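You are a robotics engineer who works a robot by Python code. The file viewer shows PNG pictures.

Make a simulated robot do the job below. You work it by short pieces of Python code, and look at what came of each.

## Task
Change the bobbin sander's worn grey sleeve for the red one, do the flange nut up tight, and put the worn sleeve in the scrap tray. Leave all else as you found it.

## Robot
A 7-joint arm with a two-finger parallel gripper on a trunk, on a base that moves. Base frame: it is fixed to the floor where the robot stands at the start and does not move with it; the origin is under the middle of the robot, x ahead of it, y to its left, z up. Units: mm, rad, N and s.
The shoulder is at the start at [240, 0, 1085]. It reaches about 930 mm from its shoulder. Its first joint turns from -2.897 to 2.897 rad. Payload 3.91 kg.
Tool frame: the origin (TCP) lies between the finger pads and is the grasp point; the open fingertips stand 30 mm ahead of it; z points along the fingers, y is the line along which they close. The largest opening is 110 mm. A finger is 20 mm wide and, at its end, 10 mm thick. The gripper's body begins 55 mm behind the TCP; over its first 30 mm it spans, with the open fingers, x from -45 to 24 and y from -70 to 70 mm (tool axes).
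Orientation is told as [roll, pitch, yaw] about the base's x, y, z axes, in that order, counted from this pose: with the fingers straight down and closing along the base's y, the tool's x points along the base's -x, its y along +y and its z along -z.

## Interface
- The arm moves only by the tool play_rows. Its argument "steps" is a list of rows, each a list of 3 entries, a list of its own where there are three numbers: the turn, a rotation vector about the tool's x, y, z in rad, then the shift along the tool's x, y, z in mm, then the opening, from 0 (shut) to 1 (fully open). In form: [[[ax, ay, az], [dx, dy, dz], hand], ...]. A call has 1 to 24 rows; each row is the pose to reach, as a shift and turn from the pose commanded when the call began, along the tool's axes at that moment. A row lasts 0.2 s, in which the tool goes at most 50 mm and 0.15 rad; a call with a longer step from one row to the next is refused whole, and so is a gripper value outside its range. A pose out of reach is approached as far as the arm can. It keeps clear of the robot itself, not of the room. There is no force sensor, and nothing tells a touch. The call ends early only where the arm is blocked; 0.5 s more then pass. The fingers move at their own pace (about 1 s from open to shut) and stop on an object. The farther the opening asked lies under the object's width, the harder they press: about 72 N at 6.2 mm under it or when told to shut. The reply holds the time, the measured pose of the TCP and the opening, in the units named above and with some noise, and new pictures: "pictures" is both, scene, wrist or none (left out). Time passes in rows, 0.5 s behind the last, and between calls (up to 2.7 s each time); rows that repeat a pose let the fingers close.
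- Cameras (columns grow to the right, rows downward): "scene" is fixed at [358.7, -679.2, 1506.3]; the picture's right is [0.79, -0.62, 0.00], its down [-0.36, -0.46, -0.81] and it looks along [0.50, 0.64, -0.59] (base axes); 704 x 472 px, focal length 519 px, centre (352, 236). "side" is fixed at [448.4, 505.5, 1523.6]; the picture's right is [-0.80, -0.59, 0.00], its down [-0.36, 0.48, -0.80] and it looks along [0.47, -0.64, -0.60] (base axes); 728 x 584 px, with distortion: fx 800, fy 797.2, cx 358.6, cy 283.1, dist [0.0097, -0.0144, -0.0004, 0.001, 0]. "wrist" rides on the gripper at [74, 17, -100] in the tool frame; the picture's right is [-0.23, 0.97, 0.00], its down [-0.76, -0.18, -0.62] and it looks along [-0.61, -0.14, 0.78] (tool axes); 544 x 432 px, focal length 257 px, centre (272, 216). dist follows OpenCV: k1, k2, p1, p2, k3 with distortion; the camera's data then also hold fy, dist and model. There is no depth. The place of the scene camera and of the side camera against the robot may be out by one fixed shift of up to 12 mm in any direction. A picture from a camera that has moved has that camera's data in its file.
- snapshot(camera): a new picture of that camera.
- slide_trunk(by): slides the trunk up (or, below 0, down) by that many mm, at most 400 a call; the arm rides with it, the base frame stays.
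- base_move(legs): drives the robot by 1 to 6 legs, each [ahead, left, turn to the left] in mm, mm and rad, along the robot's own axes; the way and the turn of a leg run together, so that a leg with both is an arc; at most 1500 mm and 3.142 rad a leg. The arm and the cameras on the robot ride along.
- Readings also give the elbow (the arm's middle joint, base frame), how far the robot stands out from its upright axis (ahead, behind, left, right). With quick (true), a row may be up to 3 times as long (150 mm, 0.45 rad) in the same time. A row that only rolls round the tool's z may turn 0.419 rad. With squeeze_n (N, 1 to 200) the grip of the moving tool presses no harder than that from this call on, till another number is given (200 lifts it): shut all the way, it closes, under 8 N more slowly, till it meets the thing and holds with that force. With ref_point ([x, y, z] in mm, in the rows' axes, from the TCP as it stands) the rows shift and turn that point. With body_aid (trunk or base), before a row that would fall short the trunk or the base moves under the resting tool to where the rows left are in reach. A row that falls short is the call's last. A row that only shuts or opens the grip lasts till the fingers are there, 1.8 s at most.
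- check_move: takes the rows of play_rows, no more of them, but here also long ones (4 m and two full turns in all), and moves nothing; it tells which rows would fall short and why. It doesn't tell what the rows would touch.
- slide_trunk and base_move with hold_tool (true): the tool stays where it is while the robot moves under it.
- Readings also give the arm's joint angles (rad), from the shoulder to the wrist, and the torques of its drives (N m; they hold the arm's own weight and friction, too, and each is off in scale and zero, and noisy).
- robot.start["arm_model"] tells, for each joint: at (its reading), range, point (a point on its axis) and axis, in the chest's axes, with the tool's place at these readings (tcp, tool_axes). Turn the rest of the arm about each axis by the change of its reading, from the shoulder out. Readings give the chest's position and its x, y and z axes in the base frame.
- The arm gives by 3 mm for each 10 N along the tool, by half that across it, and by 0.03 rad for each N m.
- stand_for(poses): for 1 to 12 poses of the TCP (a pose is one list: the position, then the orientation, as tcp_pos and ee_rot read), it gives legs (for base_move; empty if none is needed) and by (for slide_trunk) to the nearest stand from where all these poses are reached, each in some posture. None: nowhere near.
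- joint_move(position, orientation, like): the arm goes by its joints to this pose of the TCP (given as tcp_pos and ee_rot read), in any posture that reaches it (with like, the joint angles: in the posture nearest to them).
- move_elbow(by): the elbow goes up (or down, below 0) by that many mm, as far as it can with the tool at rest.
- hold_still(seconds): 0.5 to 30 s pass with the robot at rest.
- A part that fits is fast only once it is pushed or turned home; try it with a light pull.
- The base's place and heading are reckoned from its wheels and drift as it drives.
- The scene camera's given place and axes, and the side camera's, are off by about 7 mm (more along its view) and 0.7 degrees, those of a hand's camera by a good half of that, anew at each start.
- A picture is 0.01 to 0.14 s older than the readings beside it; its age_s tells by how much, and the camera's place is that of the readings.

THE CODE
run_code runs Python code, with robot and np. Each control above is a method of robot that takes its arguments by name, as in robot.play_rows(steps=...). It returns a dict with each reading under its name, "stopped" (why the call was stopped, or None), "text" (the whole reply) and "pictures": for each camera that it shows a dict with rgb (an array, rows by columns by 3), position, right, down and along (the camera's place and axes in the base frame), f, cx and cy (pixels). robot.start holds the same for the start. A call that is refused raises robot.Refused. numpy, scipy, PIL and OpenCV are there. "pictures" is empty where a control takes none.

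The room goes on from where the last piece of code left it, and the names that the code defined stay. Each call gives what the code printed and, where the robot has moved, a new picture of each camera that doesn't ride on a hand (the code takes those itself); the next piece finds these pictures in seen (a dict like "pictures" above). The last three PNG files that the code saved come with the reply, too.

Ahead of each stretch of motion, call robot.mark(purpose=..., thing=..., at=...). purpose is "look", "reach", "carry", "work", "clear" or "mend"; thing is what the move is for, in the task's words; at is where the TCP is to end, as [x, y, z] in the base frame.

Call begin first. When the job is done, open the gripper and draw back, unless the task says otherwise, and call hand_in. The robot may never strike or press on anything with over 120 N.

Request:
begin()

```text
The code runs in /workdir/runs/start0.
t: 0.0
tcp_pos: [523.8, 94.6, 1152.1]
ee_rot: [0.001, 0.001, 0.0]
gripper_width: 110.0
joint angles: [0.808, 1.824, -0.86, 2.149, -0.923, 1.972, -1.569]
joint torques: [-0.25, 12.87, 6.91, -3.1, 0.0, -0.12, -0.03]
elbow: [496.7, -227.9, 1198.9]
trunk travel left (down, up): [-600.0, 82.0]
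robot x, y, heading: [1.4, 1.5, 0.003]
stands out: [587.0, 340.0, 340.0, 340.0]
chest position: [139.9, 1.1, 1084.2]
chest axes: [[1.0, 0.0, 0.0], [0.0, 1.0, 0.0], [0.0, 0.0, 1.0]]
at 0 s; pictures: scene, side
```

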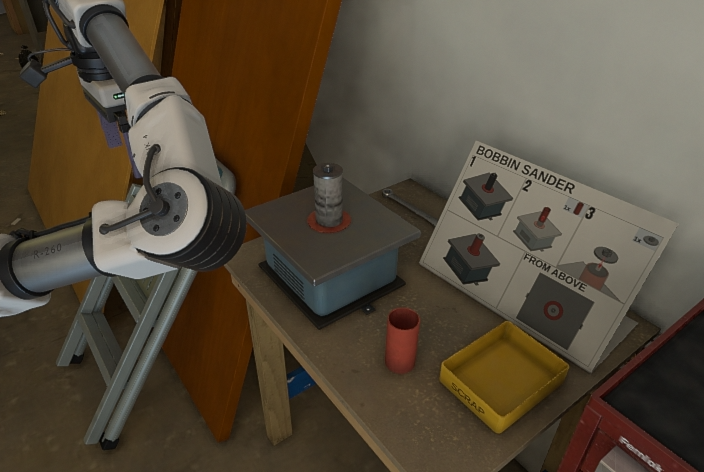

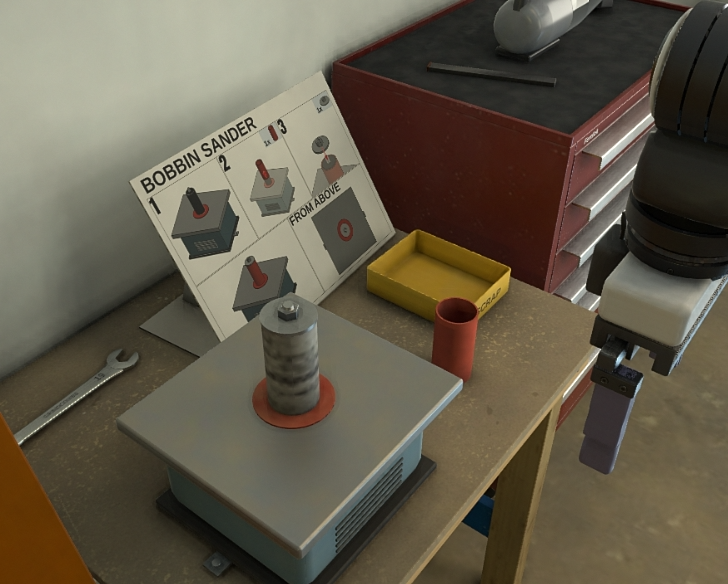

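```python
from PIL import Image
import cv2, json
print(robot.start.keys())
print(robot.start['arm_model'])
pics={}
for c in ['scene','side','wrist']:
    r=robot.snapshot(camera=c)
    p=r['pictures'][c]; pics[c]=p
    print(c,{k:v for k,v in p.items() if k!='rgb'})
def crop(p,box,s,name):
    im=Image.fromarray(p['rgb']).crop(box)
    im=im.resize((im.width*s,im.height*s),Image.LANCZOS); im.save(name)
crop(pics['side'],(120,60,410,350),4,'a.png')
crop(pics['scene'],(410,130,690,380),4,'b.png')
crop(pics['wrist'],(0,0,544,432),2,'c.png')
```

```text
dict_keys(['stopped', 'text', 't', 'tcp_pos', 'ee_rot', 'gripper_width', 'joint angles', 'joint torques', 'elbow', 'trunk travel left (down, up)', 'robot x, y, heading', 'stands out', 'chest position', 'chest axes', 'pictures', 'arm_model'])
{'at': [0.80739, 1.82422, -0.86115, 2.1485, -0.92398, 1.97275, -1.56923], 'range': [[-2.86234, 2.86234], [-1.15192, 2.16421], [-2.56563, 2.56563], [0.03491, 2.56563], [-2.86234, 2.86234], [-2.00713, 2.00713], [-3.00197, 3.00197]], 'point': [[100.0, 0.0, 100.0], [100.0, 0.0, 0.0], [172.3, -75.5, 27.1], [356.3, -229.1, 112.5], [384.3, -131.4, 177.2], [384.1, 93.9, 273.0], [384.1, 93.9, 203.0]], 'axis': [[0.0, 0.0, -1.0], [-0.7224, -0.6914, 0.0], [0.6694, -0.6994, 0.2507], [-0.6023, -0.3131, 0.7343], [-0.0012, 0.9202, 0.3915], [-1.0, -0.0012, 0.0], [0.0, 0.0002, -1.0]], 'slides': [False, False, False, False, False, False, False], 'tcp': [384.1, 93.9, 68.0], 'tool_axes': [[-1.0, 0.0003, 0.0], [0.0003, 1.0, 0.0002], [0.0, 0.0002, -1.0]]}
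scene {'position': array([ 358.7, -679.2, 1506.3]), 'right': array([ 0.7854, -0.619 ,  0.    ]), 'down': array([-0.3639, -0.4617, -0.809 ]), 'along': array([ 0.5007,  0.6354, -0.5879]), 'f': 518.6, 'cx': 352.0, 'cy': 236.0, 'age_s': 0.117}
side {'position': array([ 448.4,  505.5, 1523.6]), 'right': array([-0.8042, -0.5944,  0.    ]), 'down': array([-0.3584,  0.4849, -0.7977]), 'along': array([ 0.4742, -0.6415, -0.603 ]), 'f': 800.0, 'cx': 358.6, 'cy': 283.1, 'fy': 797.2, 'dist': array([ 0.0097, -0.0144, -0.0004,  0.001 ,  0.    ]), 'model': 'radial', 'age_s': 0.109}
wrist {'position': array([ 450.9,  109.4, 1253.9]), 'right': array([0.2274, 0.9738, 0.0013]), 'down': array([ 0.7613, -0.1786,  0.6232]), 'along': array([ 0.6071, -0.1407, -0.7821]), 'f': 256.6, 'cx': 272.0, 'cy': 216.0, 'age_s': 0.127}
at 0 s; pictures: a.png, b.png, c.png
```

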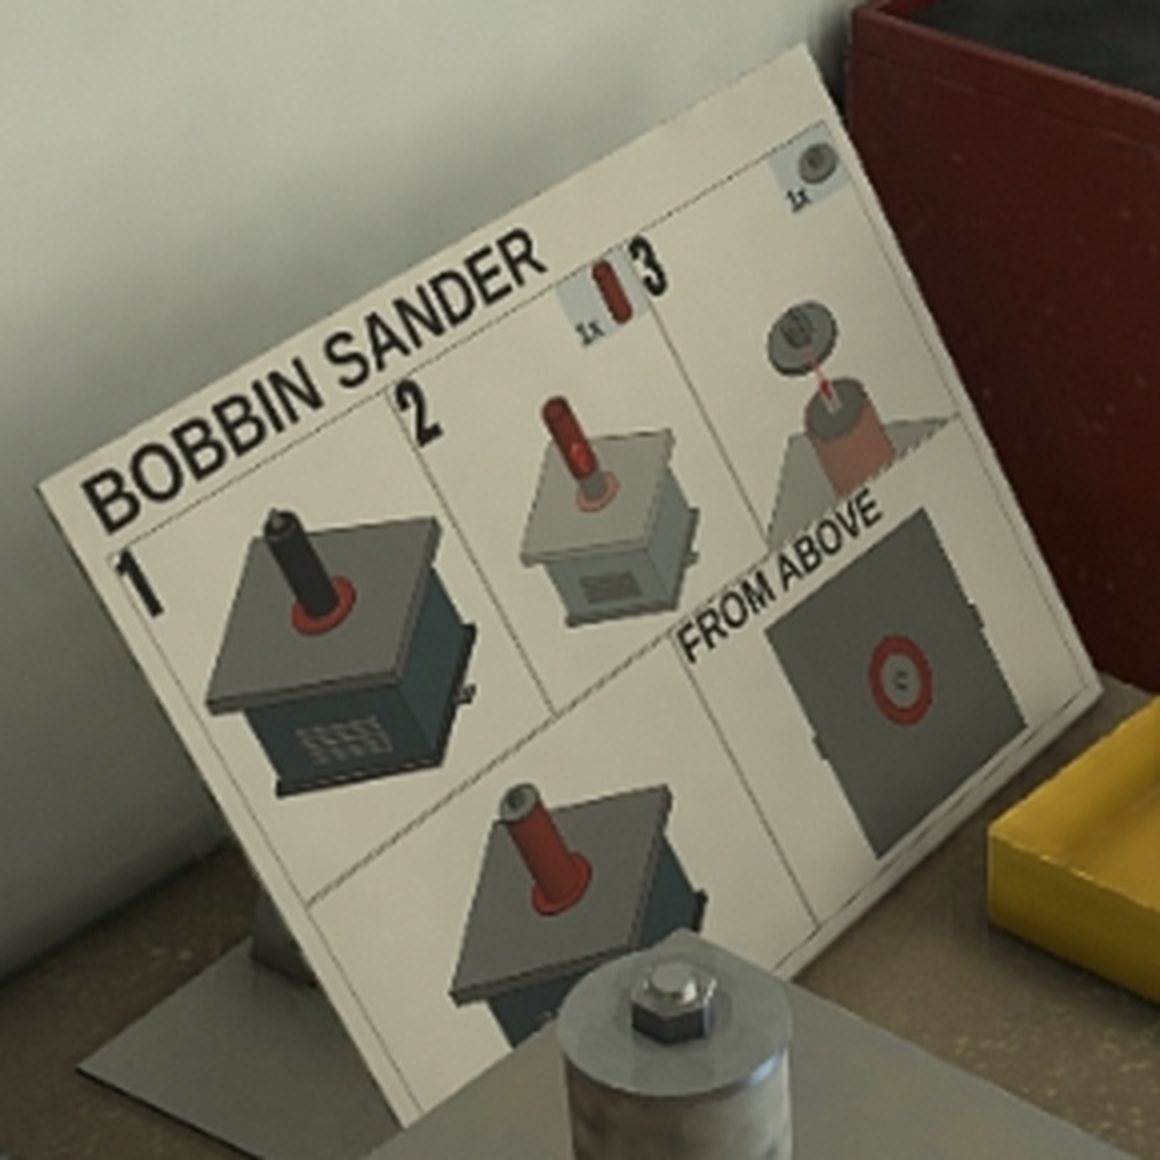

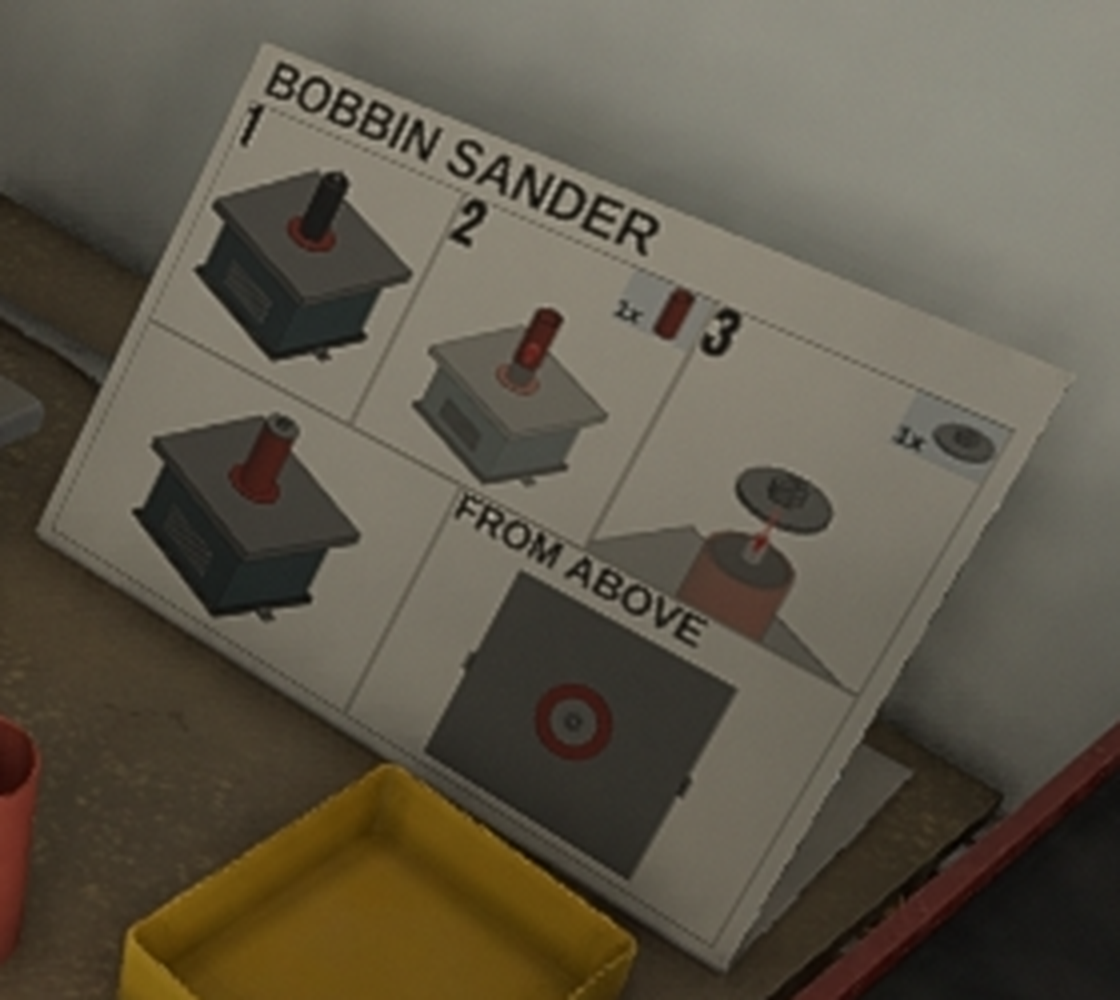

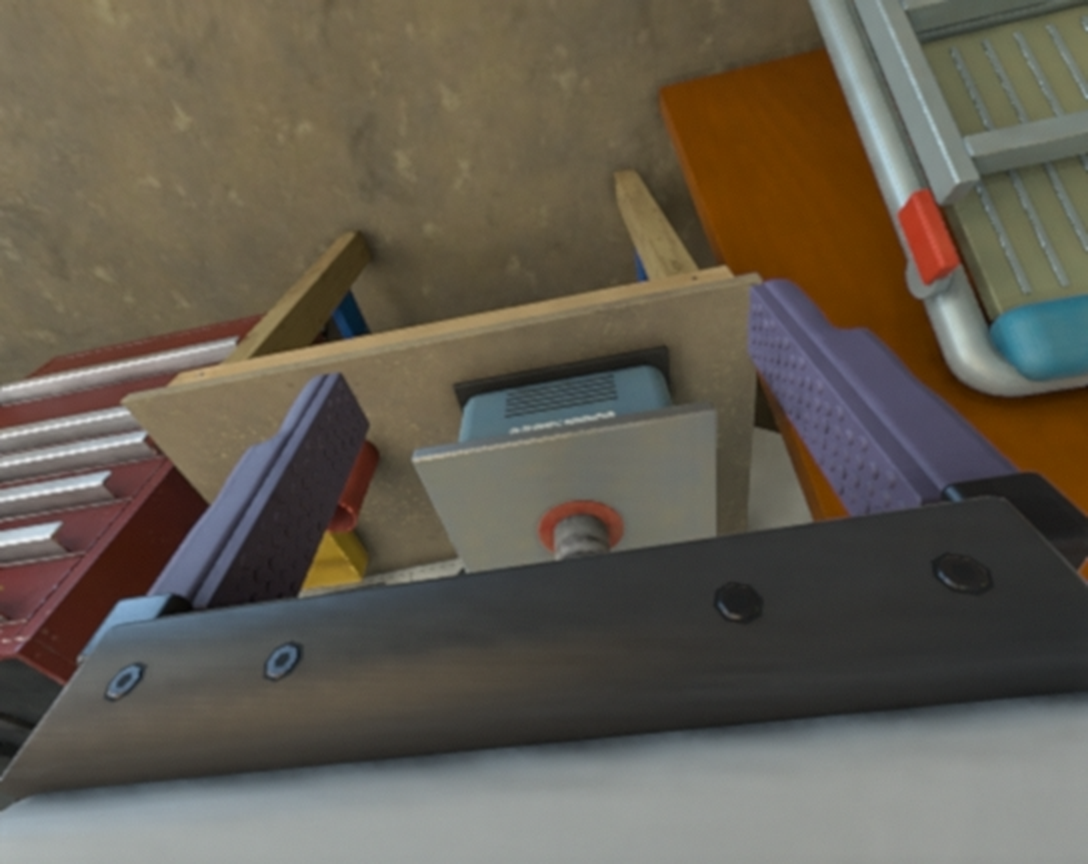

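```python
crop(pics['side'],(230,275,350,440),7,'a.png')
crop(pics['scene'],(290,150,370,245),12,'b.png')
crop(pics['side'],(0,320,180,480),6,'c.png')
```

```text
at 0 s; pictures: a.png, b.png, c.png
```

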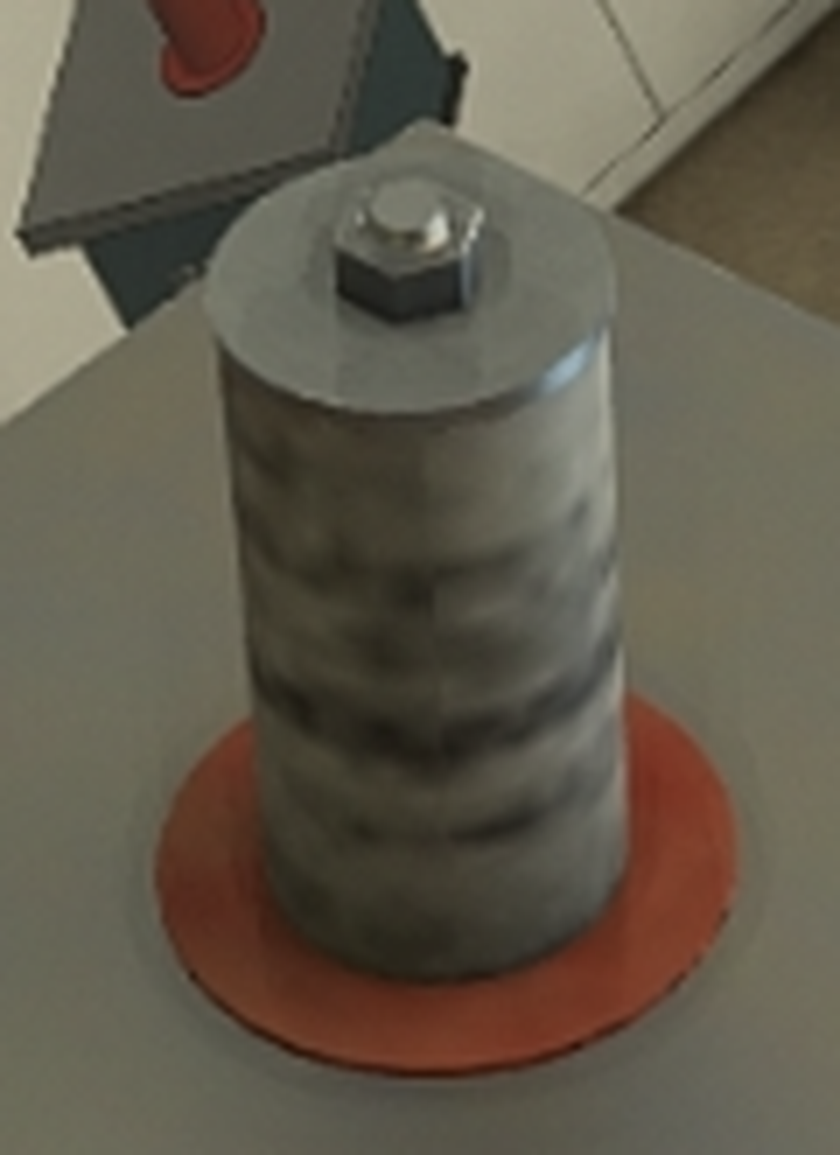

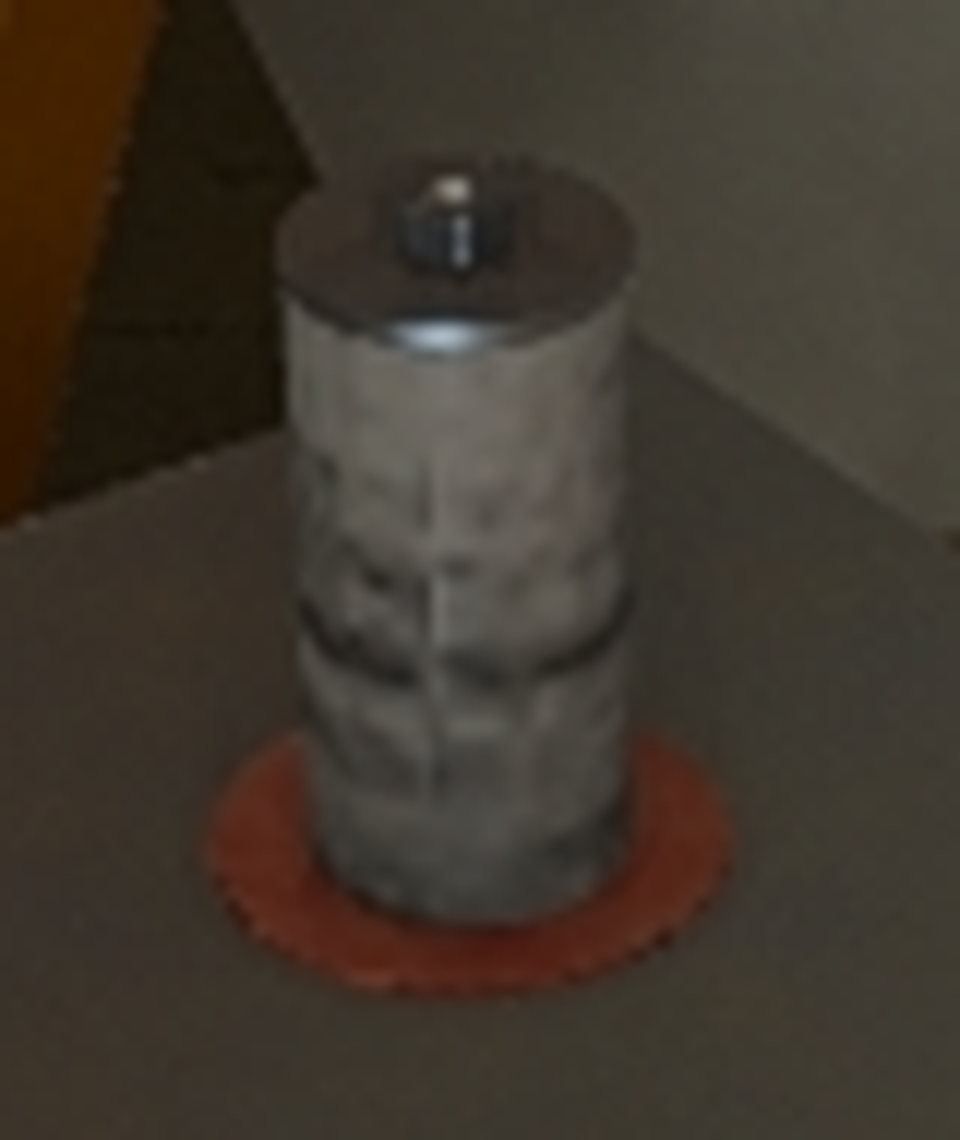

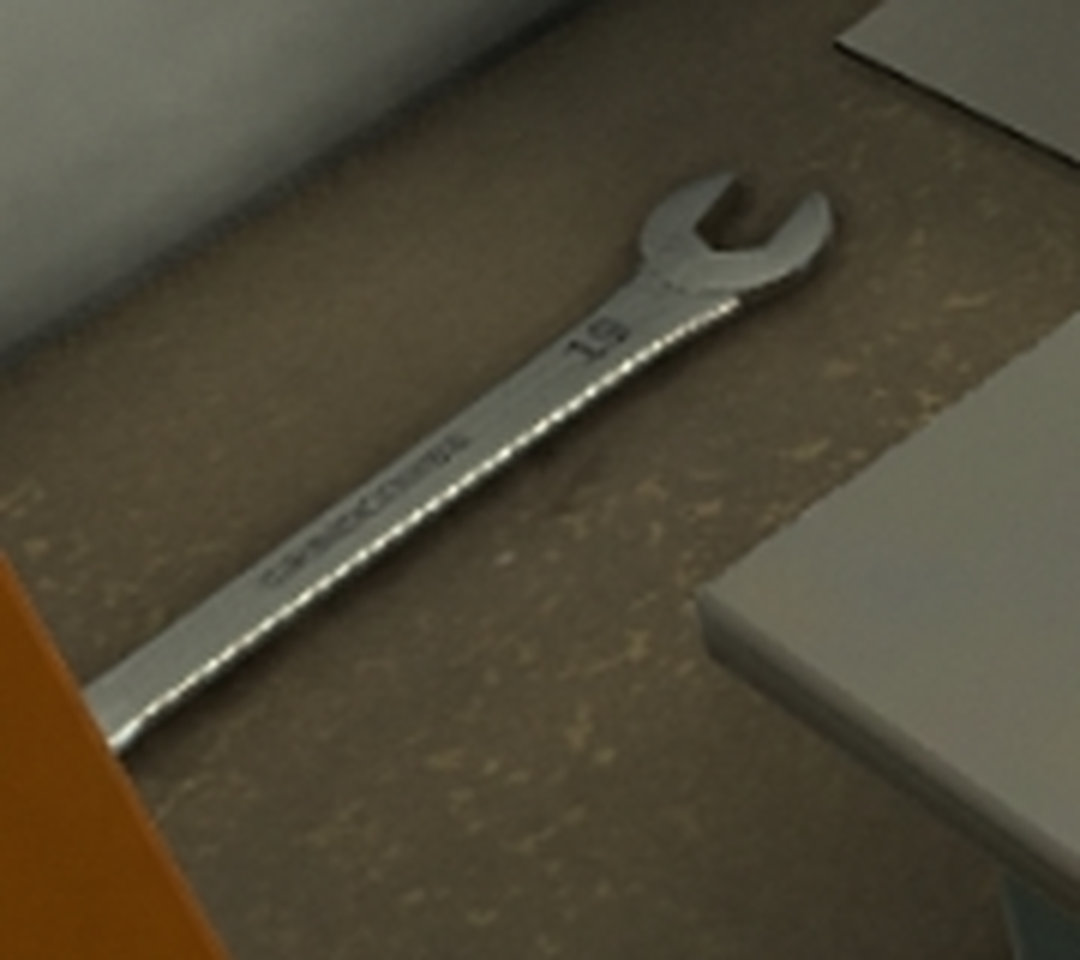

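```python
from scipy.spatial.transform import Rotation as Rot
from scipy.optimize import least_squares
def proj(p,X):
    X=np.atleast_2d(np.array(X,float))-p['position']
    x=X@p['right']/(X@p['along']); y=X@p['down']/(X@p['along'])
    if 'dist' in p:
        k1,k2,p1,p2,k3=p['dist']; r2=x*x+y*y; k=1+k1*r2+k2*r2**2+k3*r2**3
        x,y=x*k+2*p1*x*y+p2*(r2+2*x*x), y*k+p1*(r2+2*y*y)+2*p2*x*y
    return np.stack([p['cx']+p['f']*x,p['cy']+p.get('fy',p['f'])*y],-1)
def ray(p,uv):
    K=np.array([[p['f'],0,p['cx']],[0,p.get('fy',p['f']),p['cy']],[0,0,1]])
    x,y=cv2.undistortPoints(np.array([[uv]],float),K,p.get('dist',np.zeros(5)))[0,0]
    d=p['along']+x*p['right']+y*p['down']; return d/np.linalg.norm(d)
def tri(obs):
    A=np.zeros((3,3));b=np.zeros(3)
    for p,uv in obs:
        d=ray(p,uv);M=np.eye(3)-np.outer(d,d);A+=M;b+=M@p['position']
    X=np.linalg.solve(A,b)
    return X.round(1),[(proj(p,X)[0]-uv).round(1).tolist() for p,uv in obs]
def onz(p,uv,z):
    d=ray(p,uv); return p['position']+d*(z-p['position'][2])/d[2]
sc,sd,wr=pics['scene'],pics['side'],pics['wrist']
print('stud top',tri([(sc,(290+450/12,150+188/12)),(sd,(230+407/7,275+203/7))]))
print('flange',tri([(sc,(290+457/12,150+243/12)),(sd,(230+410/7,275+277/7))]))
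print('ring',tri([(sc,(290+470/12,150+843/12)),(sd,(230+447/7,275+862/7)),(wr,(581/2,527/2))]))
print('red top',tri([(sc,(403.5,319)),(sd,(456,311))]))
# plate corners
print('c near-right',tri([(sc,(313,281)),(sd,(462,380)),(wr,(414/2,458/2))]))
print('c near-left',tri([(sc,(245,211)),(sd,(302,549)),(wr,(716/2,410/2))]))
print('c far-right',tri([(sc,(421,233)),(sd,(290,292))]))
crop(sc,(230,150,450,340),5,'a.png'); crop(sc,(370,290,590,445),5,'b.png'); crop(sd,(350,215,530,400),6,'c.png')
```

```text
stud top (array([ 872.6,   48.5, 1028.3]), [[0.2, -0.3], [0.4, 0.7]])
flange (array([ 873.1,   49.3, 1016.5]), [[-0.2, 0.3], [-0.4, -0.5]])
ring (array([871.6,  51.4, 895.4]), [[-0.9, 1.5], [0.1, 3.2], [-0.3, 3.1]])
red top (array([ 830. , -227.6,  859. ]), [[0.5, -0.6], [0.6, 0.8]])
c near-right (array([738.5, -83.4, 894.4]), [[-0.4, 0.7], [1.0, 3.3], [-0.3, 2.6]])
c near-left (array([746.9, 192.1, 895.6]), [[-2.8, 1.8], [-3.0, 1.7], [-1.6, 3.7]])
c far-right (array([999.6, -94.5, 894.2]), [[0.7, -1.0], [1.0, 1.6]])
at 0 s; pictures: a.png, b.png, c.png
```

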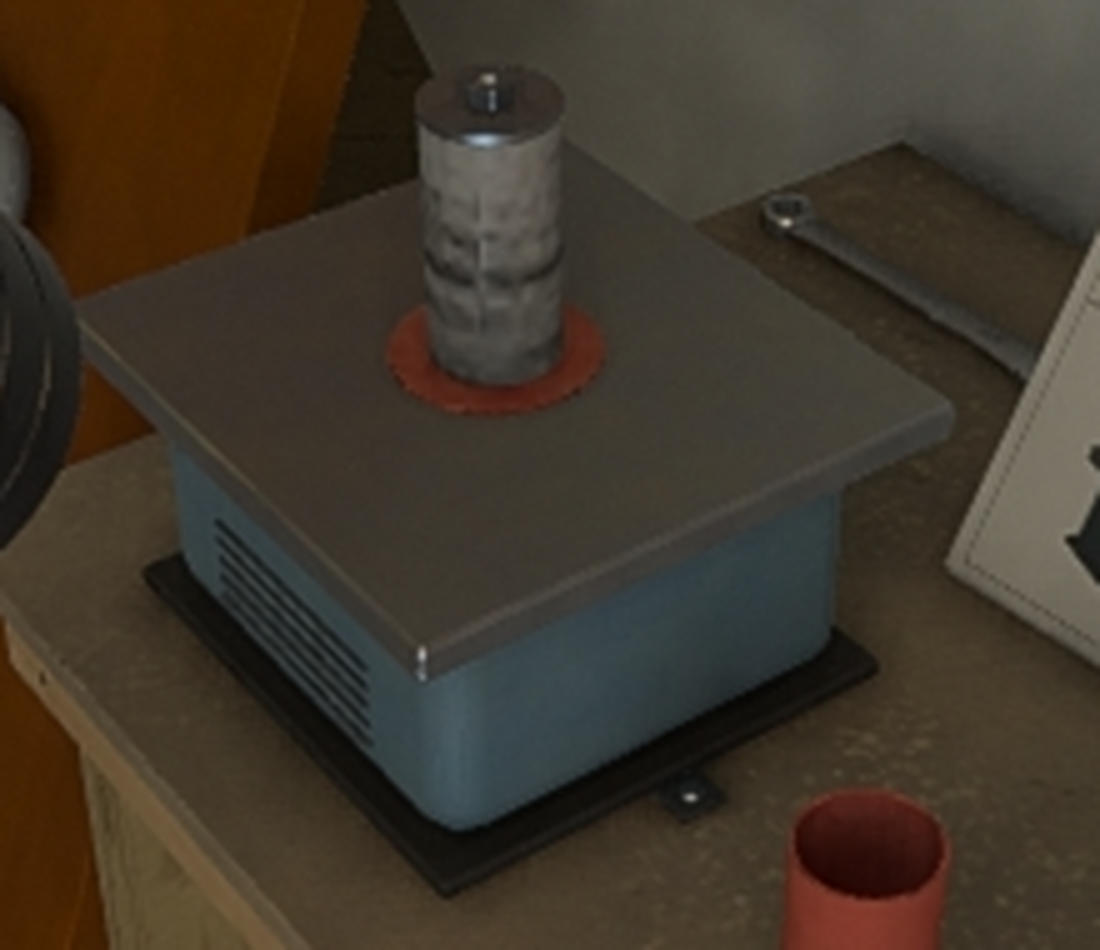

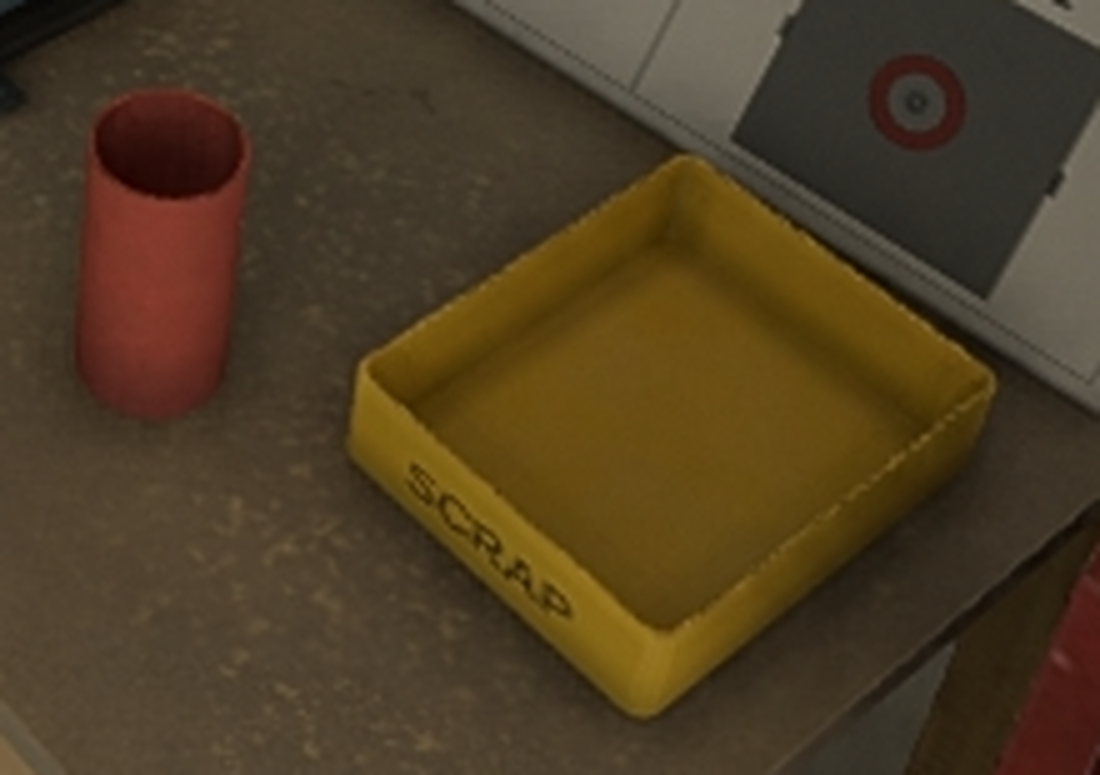

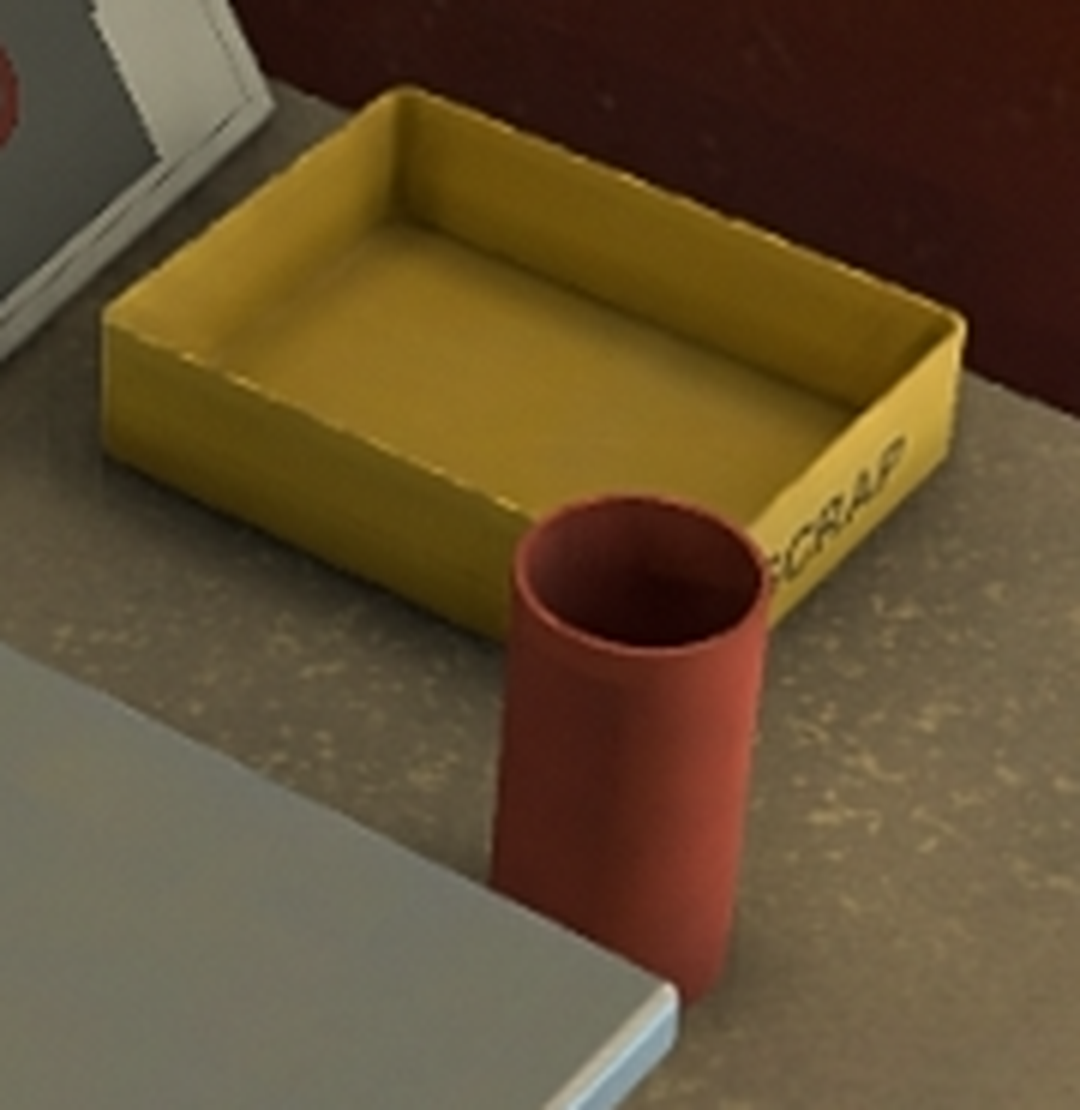

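```python
S=lambda u,v:(370+u/5,290+v/5); D=lambda u,v:(350+u/6,215+v/6)
print('tray far-left',tri([(sc,S(683,155)),(sd,D(103,315))]))
print('tray far-right',tri([(sc,S(997,380)),(sd,D(405,85))]))
print('tray near-right',tri([(sc,S(660,635)),(sd,D(966,322))]))
print('tray near-right bottom',tri([(sc,S(643,718)),(sd,D(948,455))]))
print('red top',tri([(sc,S(170,146)),(sd,D(642,575))]))
for z in (745,750): print('red bottom',onz(sc,S(152,360),z), 'tray nl', onz(sc,S(360,365),z+45))
print('bench front', onz(sc,(226,268),748),onz(sc,(400,466),748),onz(sd,(598,345),748),onz(sd,(410,578),748), onz(wr,(127/2,398/2),748),onz(wr,(758/2,277/2),748))
print('ladder feet',onz(sc,(108,446),0),onz(sc,(88,440),0),onz(sc,(62,365),0),'board',onz(sc,(220,440),0),'leg',onz(sc,(275,445),0))
print('cab',tri([(sc,(591,398)),(sd,(575,137))]))
print('card top',tri([(sc,(476,141)),(sd,(130,180))]),tri([(sc,(678,224)),(sd,(321,71))]))
print('wrench', onz(sd,(122,358),752), onz(sc,(387.5,192.5),752))
for P in ([[872,50,1045,0,0,0],[872,50,1170,0,0,0],[830,-228,840,0,0,0],[920,-370,850,0,0,0]],):
    print(robot.stand_for(poses=P)['text'])
```

```text
tray far-left (array([1030.5, -307.6,  794.6]), [[1.1, -1.4], [1.2, 1.9]])
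tray far-right (array([1027.5, -444.6,  794.9]), [[1.1, -1.3], [1.0, 1.5]])
tray near-right (array([ 851.8, -437.8,  795.3]), [[0.7, -0.8], [0.7, 0.9]])
tray near-right bottom (array([ 852.5, -439.3,  751.1]), [[0.5, -0.6], [0.5, 0.6]])
red top (array([ 829.6, -228.8,  859.2]), [[0.3, -0.3], [0.4, 0.5]])
red bottom [ 829.95229045 -227.48522381  745.        ] tray nl [ 857.99105359 -301.09026983  790.        ]
red bottom [ 826.8572406  -230.45195687  750.        ] tray nl [ 854.50584451 -303.72959505  795.        ]
bench front [700.41642005 221.15556032 748.        ] [ 688.71467777 -380.15302809  748.        ] [ 688.85790902 -406.08660176  748.        ] [699.09391805  73.2960356  748.        ] [ 679.10099896 -455.21391439  748.        ] [697.12087661 275.97166846 748.        ]
ladder feet [332.07001495 537.82468937   0.        ] [288.44274665 598.95876886   0.        ] [303.3203173  975.14839887   0.        ] board [ 6.20758941e+02  3.37049265e+02 -2.27373675e-13] leg [750.02329288 212.8420161    0.        ]
cab (array([ 829.5, -550.3,  980.6]), [[0.9, -1.1], [0.7, 1.0]])
card top (array([1208.5,  -36.6, 1014.3]), [[0.5, -1.0], [0.8, 1.8]]) (array([1233. , -455.8, 1014.2]), [[1.3, -1.9], [0.8, 2.2]])
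wrench [1220.49817444   27.37915193  752.        ] [1207.20149596  237.13566403  752.        ]
legs: [[225.0, -75.0, 0.0]]
by: 0.0
at 0 s; pictures: scene, side
```

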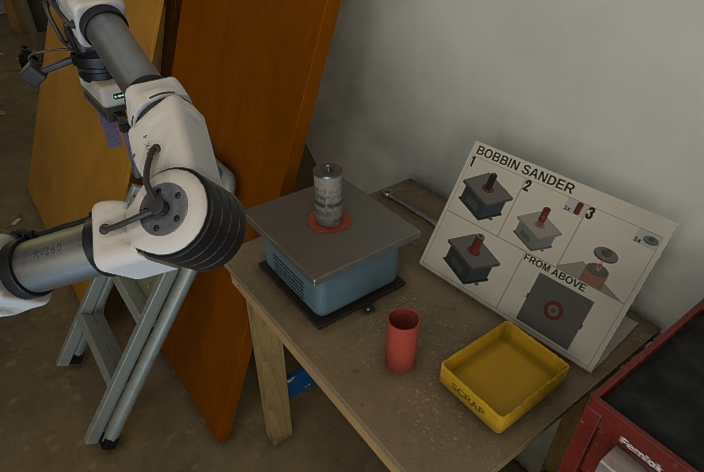

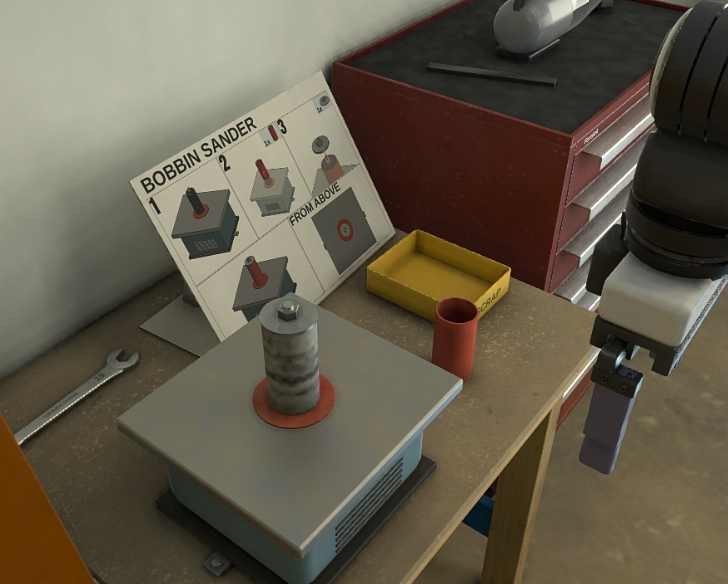

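```python
def snap(c,n=4):
    ps=[robot.snapshot(camera=c)['pictures'][c] for i in range(n)]
    p=dict(ps[-1]); p['rgb']=np.mean([q['rgb'] for q in ps],0).round().astype(np.uint8)
    for k in ('position','right','down','along'): p[k]=np.mean([q[k] for q in ps],0)
    return p
sd0=snap('side',8); sc0=snap('scene',8); wr0=snap('wrist',8)
def cropg(p,box,s,name,gain=1.0,pts=None,gamma=1.0):
    a=p['rgb'][box[1]:box[3],box[0]:box[2]].astype(float)
    a=np.clip(255*(a*gain/255)**gamma,0,255).astype(np.uint8)
    a=cv2.resize(a,None,fx=s,fy=s,interpolation=cv2.INTER_CUBIC)
    if pts is not None:
        for u,v in pts: cv2.circle(a,(int(round((u-box[0])*s)),int(round((v-box[1])*s))),2,(0,255,0),-1)
    Image.fromarray(a).save(name); return a
cropg(sd0,(255,288,325,343),16,'a.png',1.4)
cropg(sc0,(308,158,348,188),24,'b.png',2.0)
cropg(sd0,(560,300,690,490),6,'c.png',1.5)
R0=np.diag([-1.,1,-1])
def RR(yaw,pitch=0,roll=0): return Rot.from_euler('xyz',[roll,pitch,yaw]).as_matrix()@R0
cmdP=np.array([523.9,94.9,1152.2]); cmdR=RR(0)
def rows_for(poses,P0=None,R_0=None):
    P0=cmdP if P0 is None else P0; R_0=cmdR if R_0 is None else R_0
    return [[Rot.from_matrix(R_0.T@R).as_rotvec().tolist(),(R_0.T@(np.array(P)-P0)).tolist(),float(g)] for P,R,g in poses]
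print(robot.check_move(steps=rows_for([([872,50,1110],RR(-1.5),.5),([872,50,1110],RR(-3.),.5),([872,50,1050],RR(-4.),.5)]))['text'])
print(robot.check_move(steps=rows_for([([872,50,1110],RR(0),.5),([872,50,1000],RR(-.2,-.4),.5),([872,50,1160],RR(-.2,-.4),.5),([900,-340,1000],RR(-.45,-.4),.5),([920,-360,850],RR(-.45,-.4),.5)]))['text'])
print(robot.check_move(steps=rows_for([([872,50,1110],RR(0),.5),([872,50,1160],RR(0),.5),([830,-228,1000],RR(0),.5),([830,-228,850],RR(0),.5)]))['text'])
```

```text
would fall short: row 3 (row 3: joint 7 at its end (1 is at the shoulder); short by 20.0 mm and 1.798 rad; another posture of the arm reaches the last pose; with body_aid the robot looks for a place from which the rows are in reach)
every row is in reach
every row is in reach
at 0 s; pictures: scene, side, a.png, b.png, c.png
```

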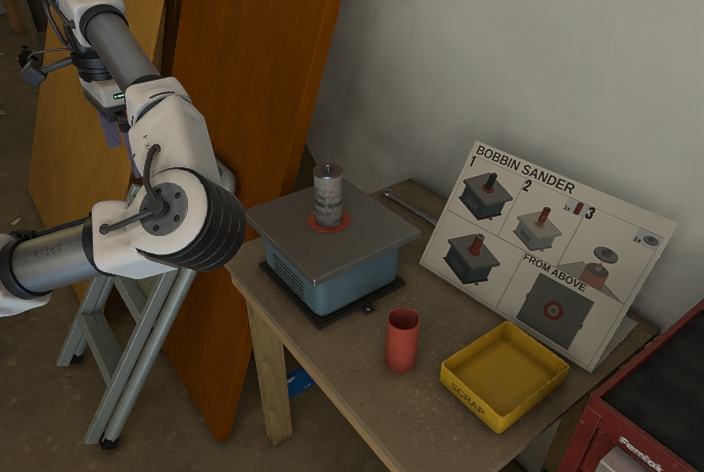

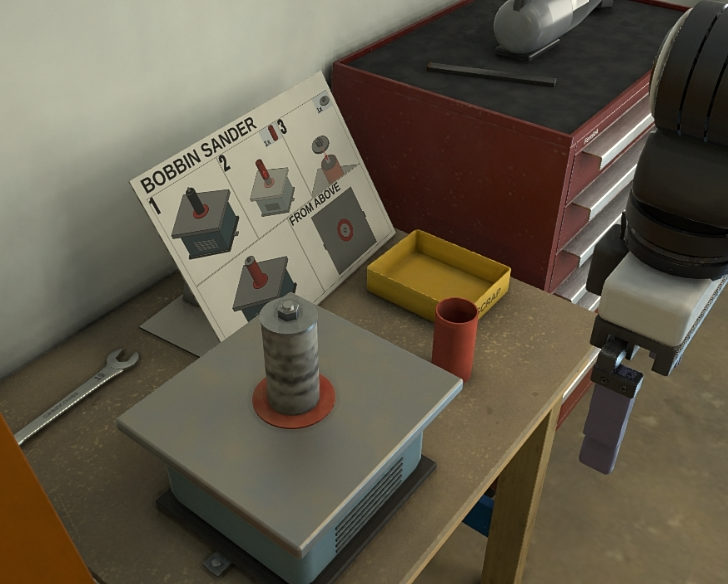

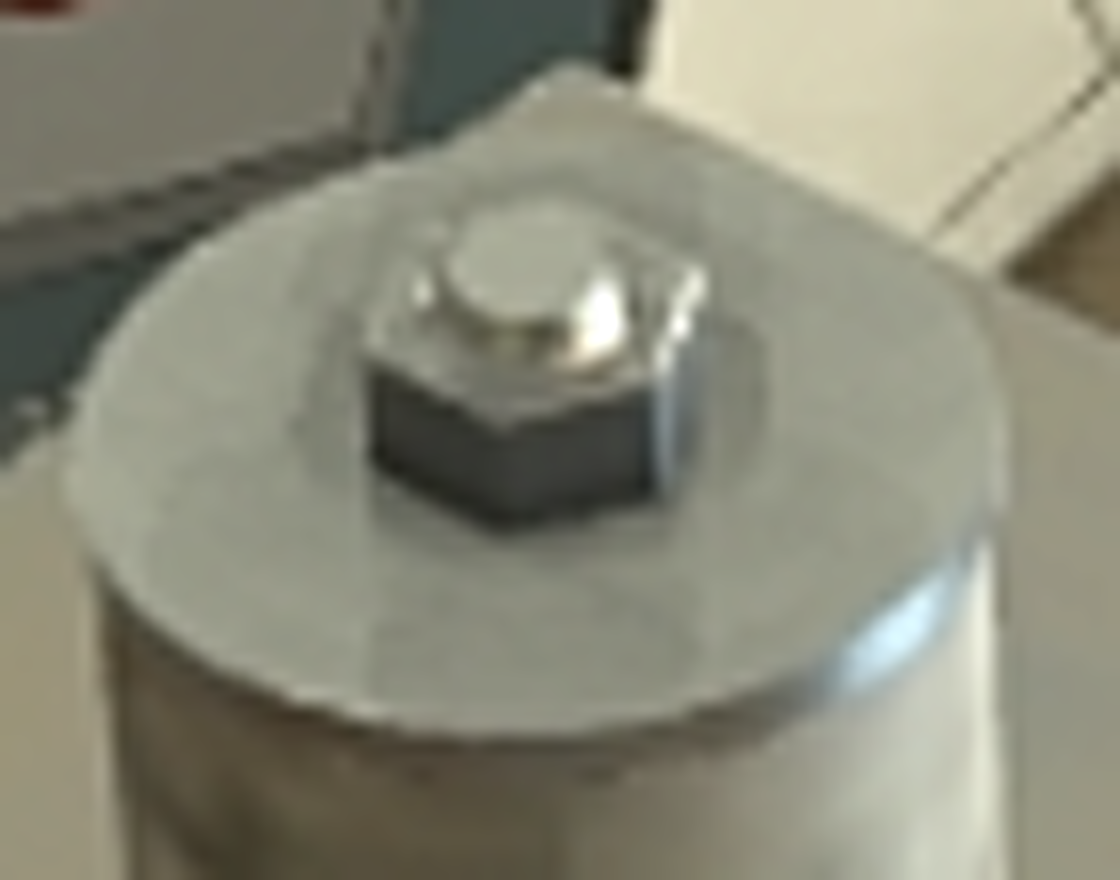

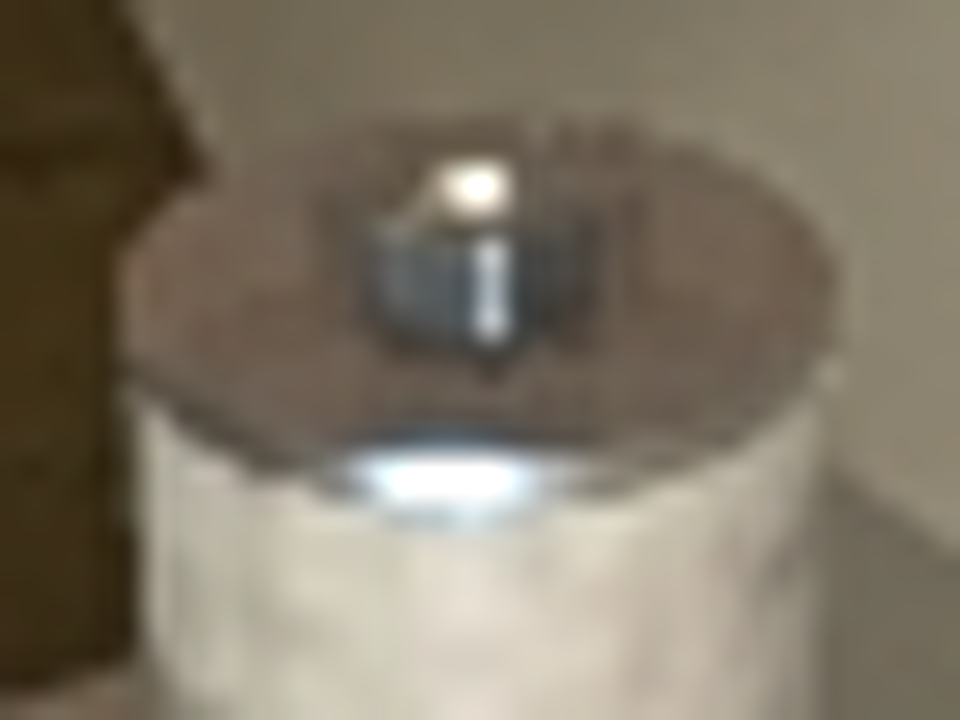

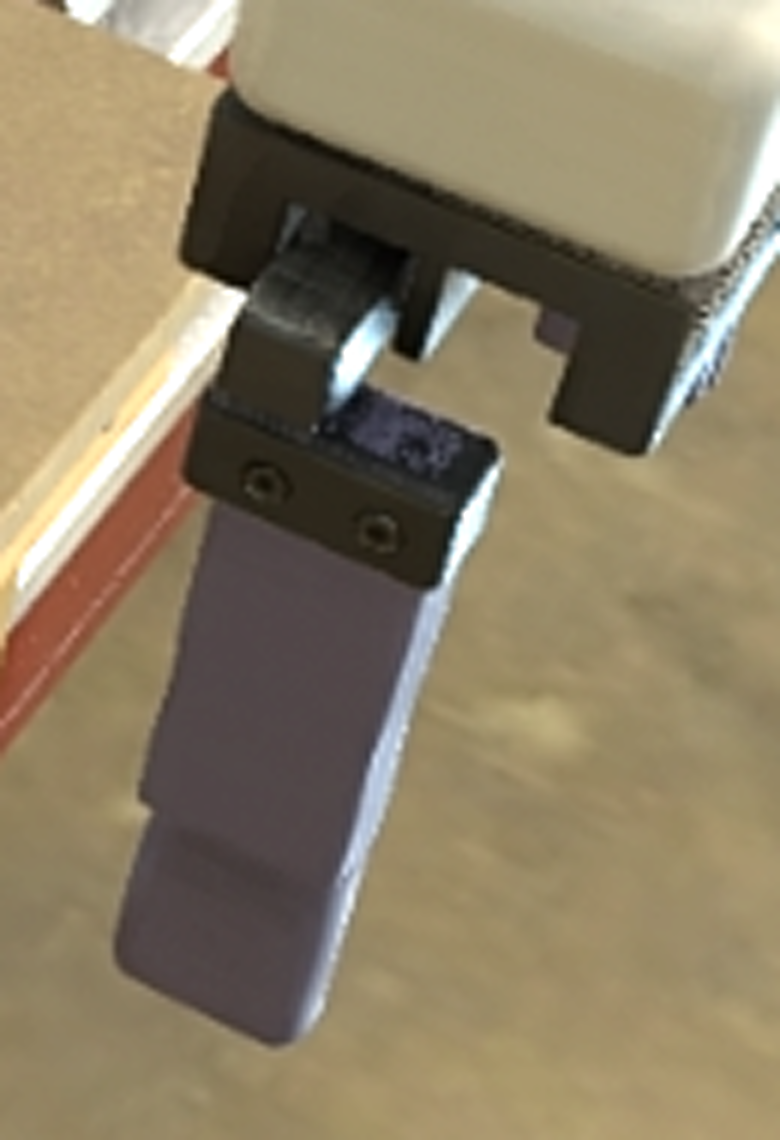

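```python
H=lambda u,v:(255+u/16,288+v/16)
c0=onz(sd0,H(537,445),1016.5); print(c0)
for uv in [(370,468),(505,532),(665,492)]:
    q=onz(sd0,H(*uv),1016.5); d=q-c0; print(q.round(1),np.hypot(*d[:2]).round(1),np.degrees(np.arctan2(d[1],d[0])).round(1))
c1=onz(sd0,H(533,315),1026); print(c1)
for uv in [(366,352),(503,420),(665,375),(703,275)]:
    q=onz(sd0,H(*uv),1026); d=q-c1; print(q.round(1),np.hypot(*d[:2]).round(1),np.degrees(np.arctan2(d[1],d[0])).round(1))
# finger tip check
for dx in (-10,10):
  for y in (150,160): print(dx,y,(proj(sd0,[523.9+dx,y,1122.2])[0]-[560,300])*6)
def rows_for(poses,P0=None,R_0=None):
    P0=cmdP if P0 is None else P0; R_0=cmdR if R_0 is None else R_0
    out=[];prev=np.zeros(3)
    for P,R,g in poses:
        v=Rot.from_matrix(R_0.T@R).as_rotvec(); a=np.linalg.norm(v)
        if a>1e-6:
            v=min([v/a*(a+2*np.pi*k) for k in (-1,0,1)],key=lambda w:np.linalg.norm(w-prev))
        prev=v
        out.append([v.tolist(),(R_0.T@(np.array(P)-P0)).tolist(),float(g)])
    return out
for yy in (-5.0,-5.3,-5.6,-6.0):
    print(yy,robot.check_move(steps=rows_for([([872,50,1110],RR(-1.5),.5),([872,50,1110],RR(-3.),.5),([872,50,1050],RR(-4.),.5),([872,50,1050],RR(yy),.5)]))['text'])
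print(robot.check_move(steps=rows_for([([872,50,1110],RR(0),.5),([872,50,1050],RR(2.),.5)]))['text'])
# board edge
def plane(p,a,b):
    n=np.cross(ray(p,a),ray(p,b)); n/=np.linalg.norm(n); return n,n@p['position']
n1,d1=plane(sc0,(341,0),(229,438)); n2,d2=plane(sd0,(0,411),(96,583))
for z in (0,750,1000,1200,1400):
    print(z,np.linalg.solve(np.array([n1,n2,[0,0,1]]),[d1,d2,z]).round())
```

```text
[ 871.08549028   51.19758695 1016.5       ]
[ 878.    59.1 1016.5] 10.5 48.9
[ 867.2   58.8 1016.5] 8.6 117.2
[ 861.7   50.  1016.5] 9.5 -172.6
[ 871.63595953   50.16082041 1026.        ]
[ 877.5   59.1 1026. ] 10.7 56.4
[ 866.4   59.1 1026. ] 10.4 120.3
[ 861.3   49.8 1026. ] 10.4 -178.2
[ 865.7   40.8 1026. ] 11.0 -122.4
-10 150 [ 314.21800713 1086.95635266]
-10 160 [ 276.16986194 1149.30024466]
10 150 [134.05958035 997.43356129]
10 160 [  94.45069041 1057.4555856 ]
-5.0 every row is in reach
-5.3 every row is in reach
-5.6 every row is in reach
-6.0 would fall short: row 4 (row 4: joint 2, 7 at its end (1 is at the shoulder); short by 2.0 mm and 0.297 rad; another posture of the arm reaches the last pose; with body_aid the robot looks for a place from which the rows are in reach)
would fall short: row 2 (row 2: joint 7 at its end (1 is at the shoulder); short by 46.0 mm and 1.536 rad; another posture of the arm reaches the last pose; with body_aid the robot looks for a place from which the rows are in reach)
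0 [627. 303.   0.]
750 [906. 297. 750.]
1000 [ 998.  295. 1000.]
1200 [1072.  293. 1200.]
1400 [1147.  291. 1400.]
at 0 s; pictures: scene, side
```

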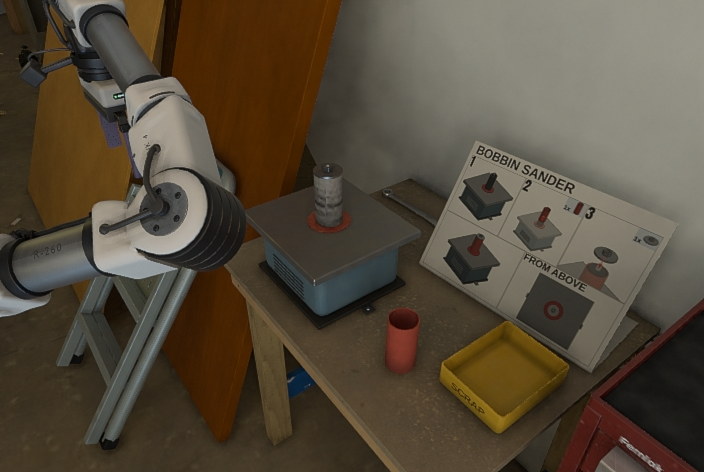

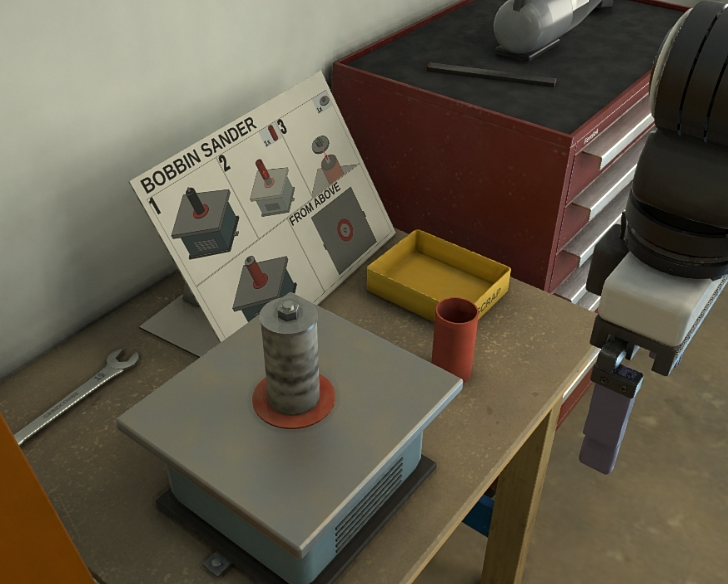

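```python
cur=dict(P=np.array([523.9,94.9,1152.2]),yaw=0.,pitch=0.,g=1.)
log=[]
def play(seq,pictures='none',**kw):
    # seq: list of (P,yaw,pitch,g)
    global cmdP,cmdR
    r=None
    for i in range(0,len(seq),24):
        ch=seq[i:i+24]
        cmdP=cur['P']; cmdR=RR(cur['yaw'],cur['pitch'])
        r=robot.play_rows(steps=rows_for([(P,RR(y,p),g) for P,y,p,g in ch]),pictures=pictures,**kw)
        P,y,p,g=ch[-1]; cur.update(P=np.array(P,float),yaw=y,pitch=p,g=g)
        log.append((dict(cur),{k:v for k,v in r.items() if k not in('pictures','text')}))
        print('cmd',np.round(cur['P'],1),round(y,3),round(p,3),'| got',r['tcp_pos'],r['ee_rot'],'w',r['gripper_width'],'q',r['joint angles'],'tq',r['joint torques'],'stopped',r['stopped'])
        if r['stopped']:
            print(r['text']); break
    return r
def seg(a,b,n,ease=True):
    out=[]
    for i in range(1,n+1):
        t=i/n; s=(0.5*t+0.5*(3*t*t-2*t**3)) if ease else t
        out.append((np.array(a[0],float)*(1-s)+np.array(b[0],float)*s,)+tuple(a[k]*(1-s)+b[k]*s for k in (1,2,3)))
    return out
def now(): return (cur['P'].copy(),cur['yaw'],cur['pitch'],cur['g'])
robot.mark(purpose='reach',thing='flange nut',at=[872,50,1046])
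tgt=([872,50,1115],-2.094,0,0.45)
try:
    r=play(seg(now(),tgt,11))
except robot.Refused as e:
    print('refused',e); r=play(seg(now(),tgt,18))
A={c:snap(c) for c in ('wrist','side','scene')}; A['r']=r
cropg(A['wrist'],(0,0,544,432),2,'a.png')
```

```text
refused row 2 steps farther than a row can; nothing moved
cmd [ 872.   50. 1115.] -2.094 0.0 | got [872.5, 48.6, 1116.0] [-0.004, -0.002, -2.092] w 49.1 q [0.412, 2.004, -1.644, 0.916, -1.178, 1.78, -0.518] tq [0.37, 21.74, 7.23, -1.65, -0.06, -0.19, -0.09] stopped None
at 4 s; pictures: scene, side, a.png
```

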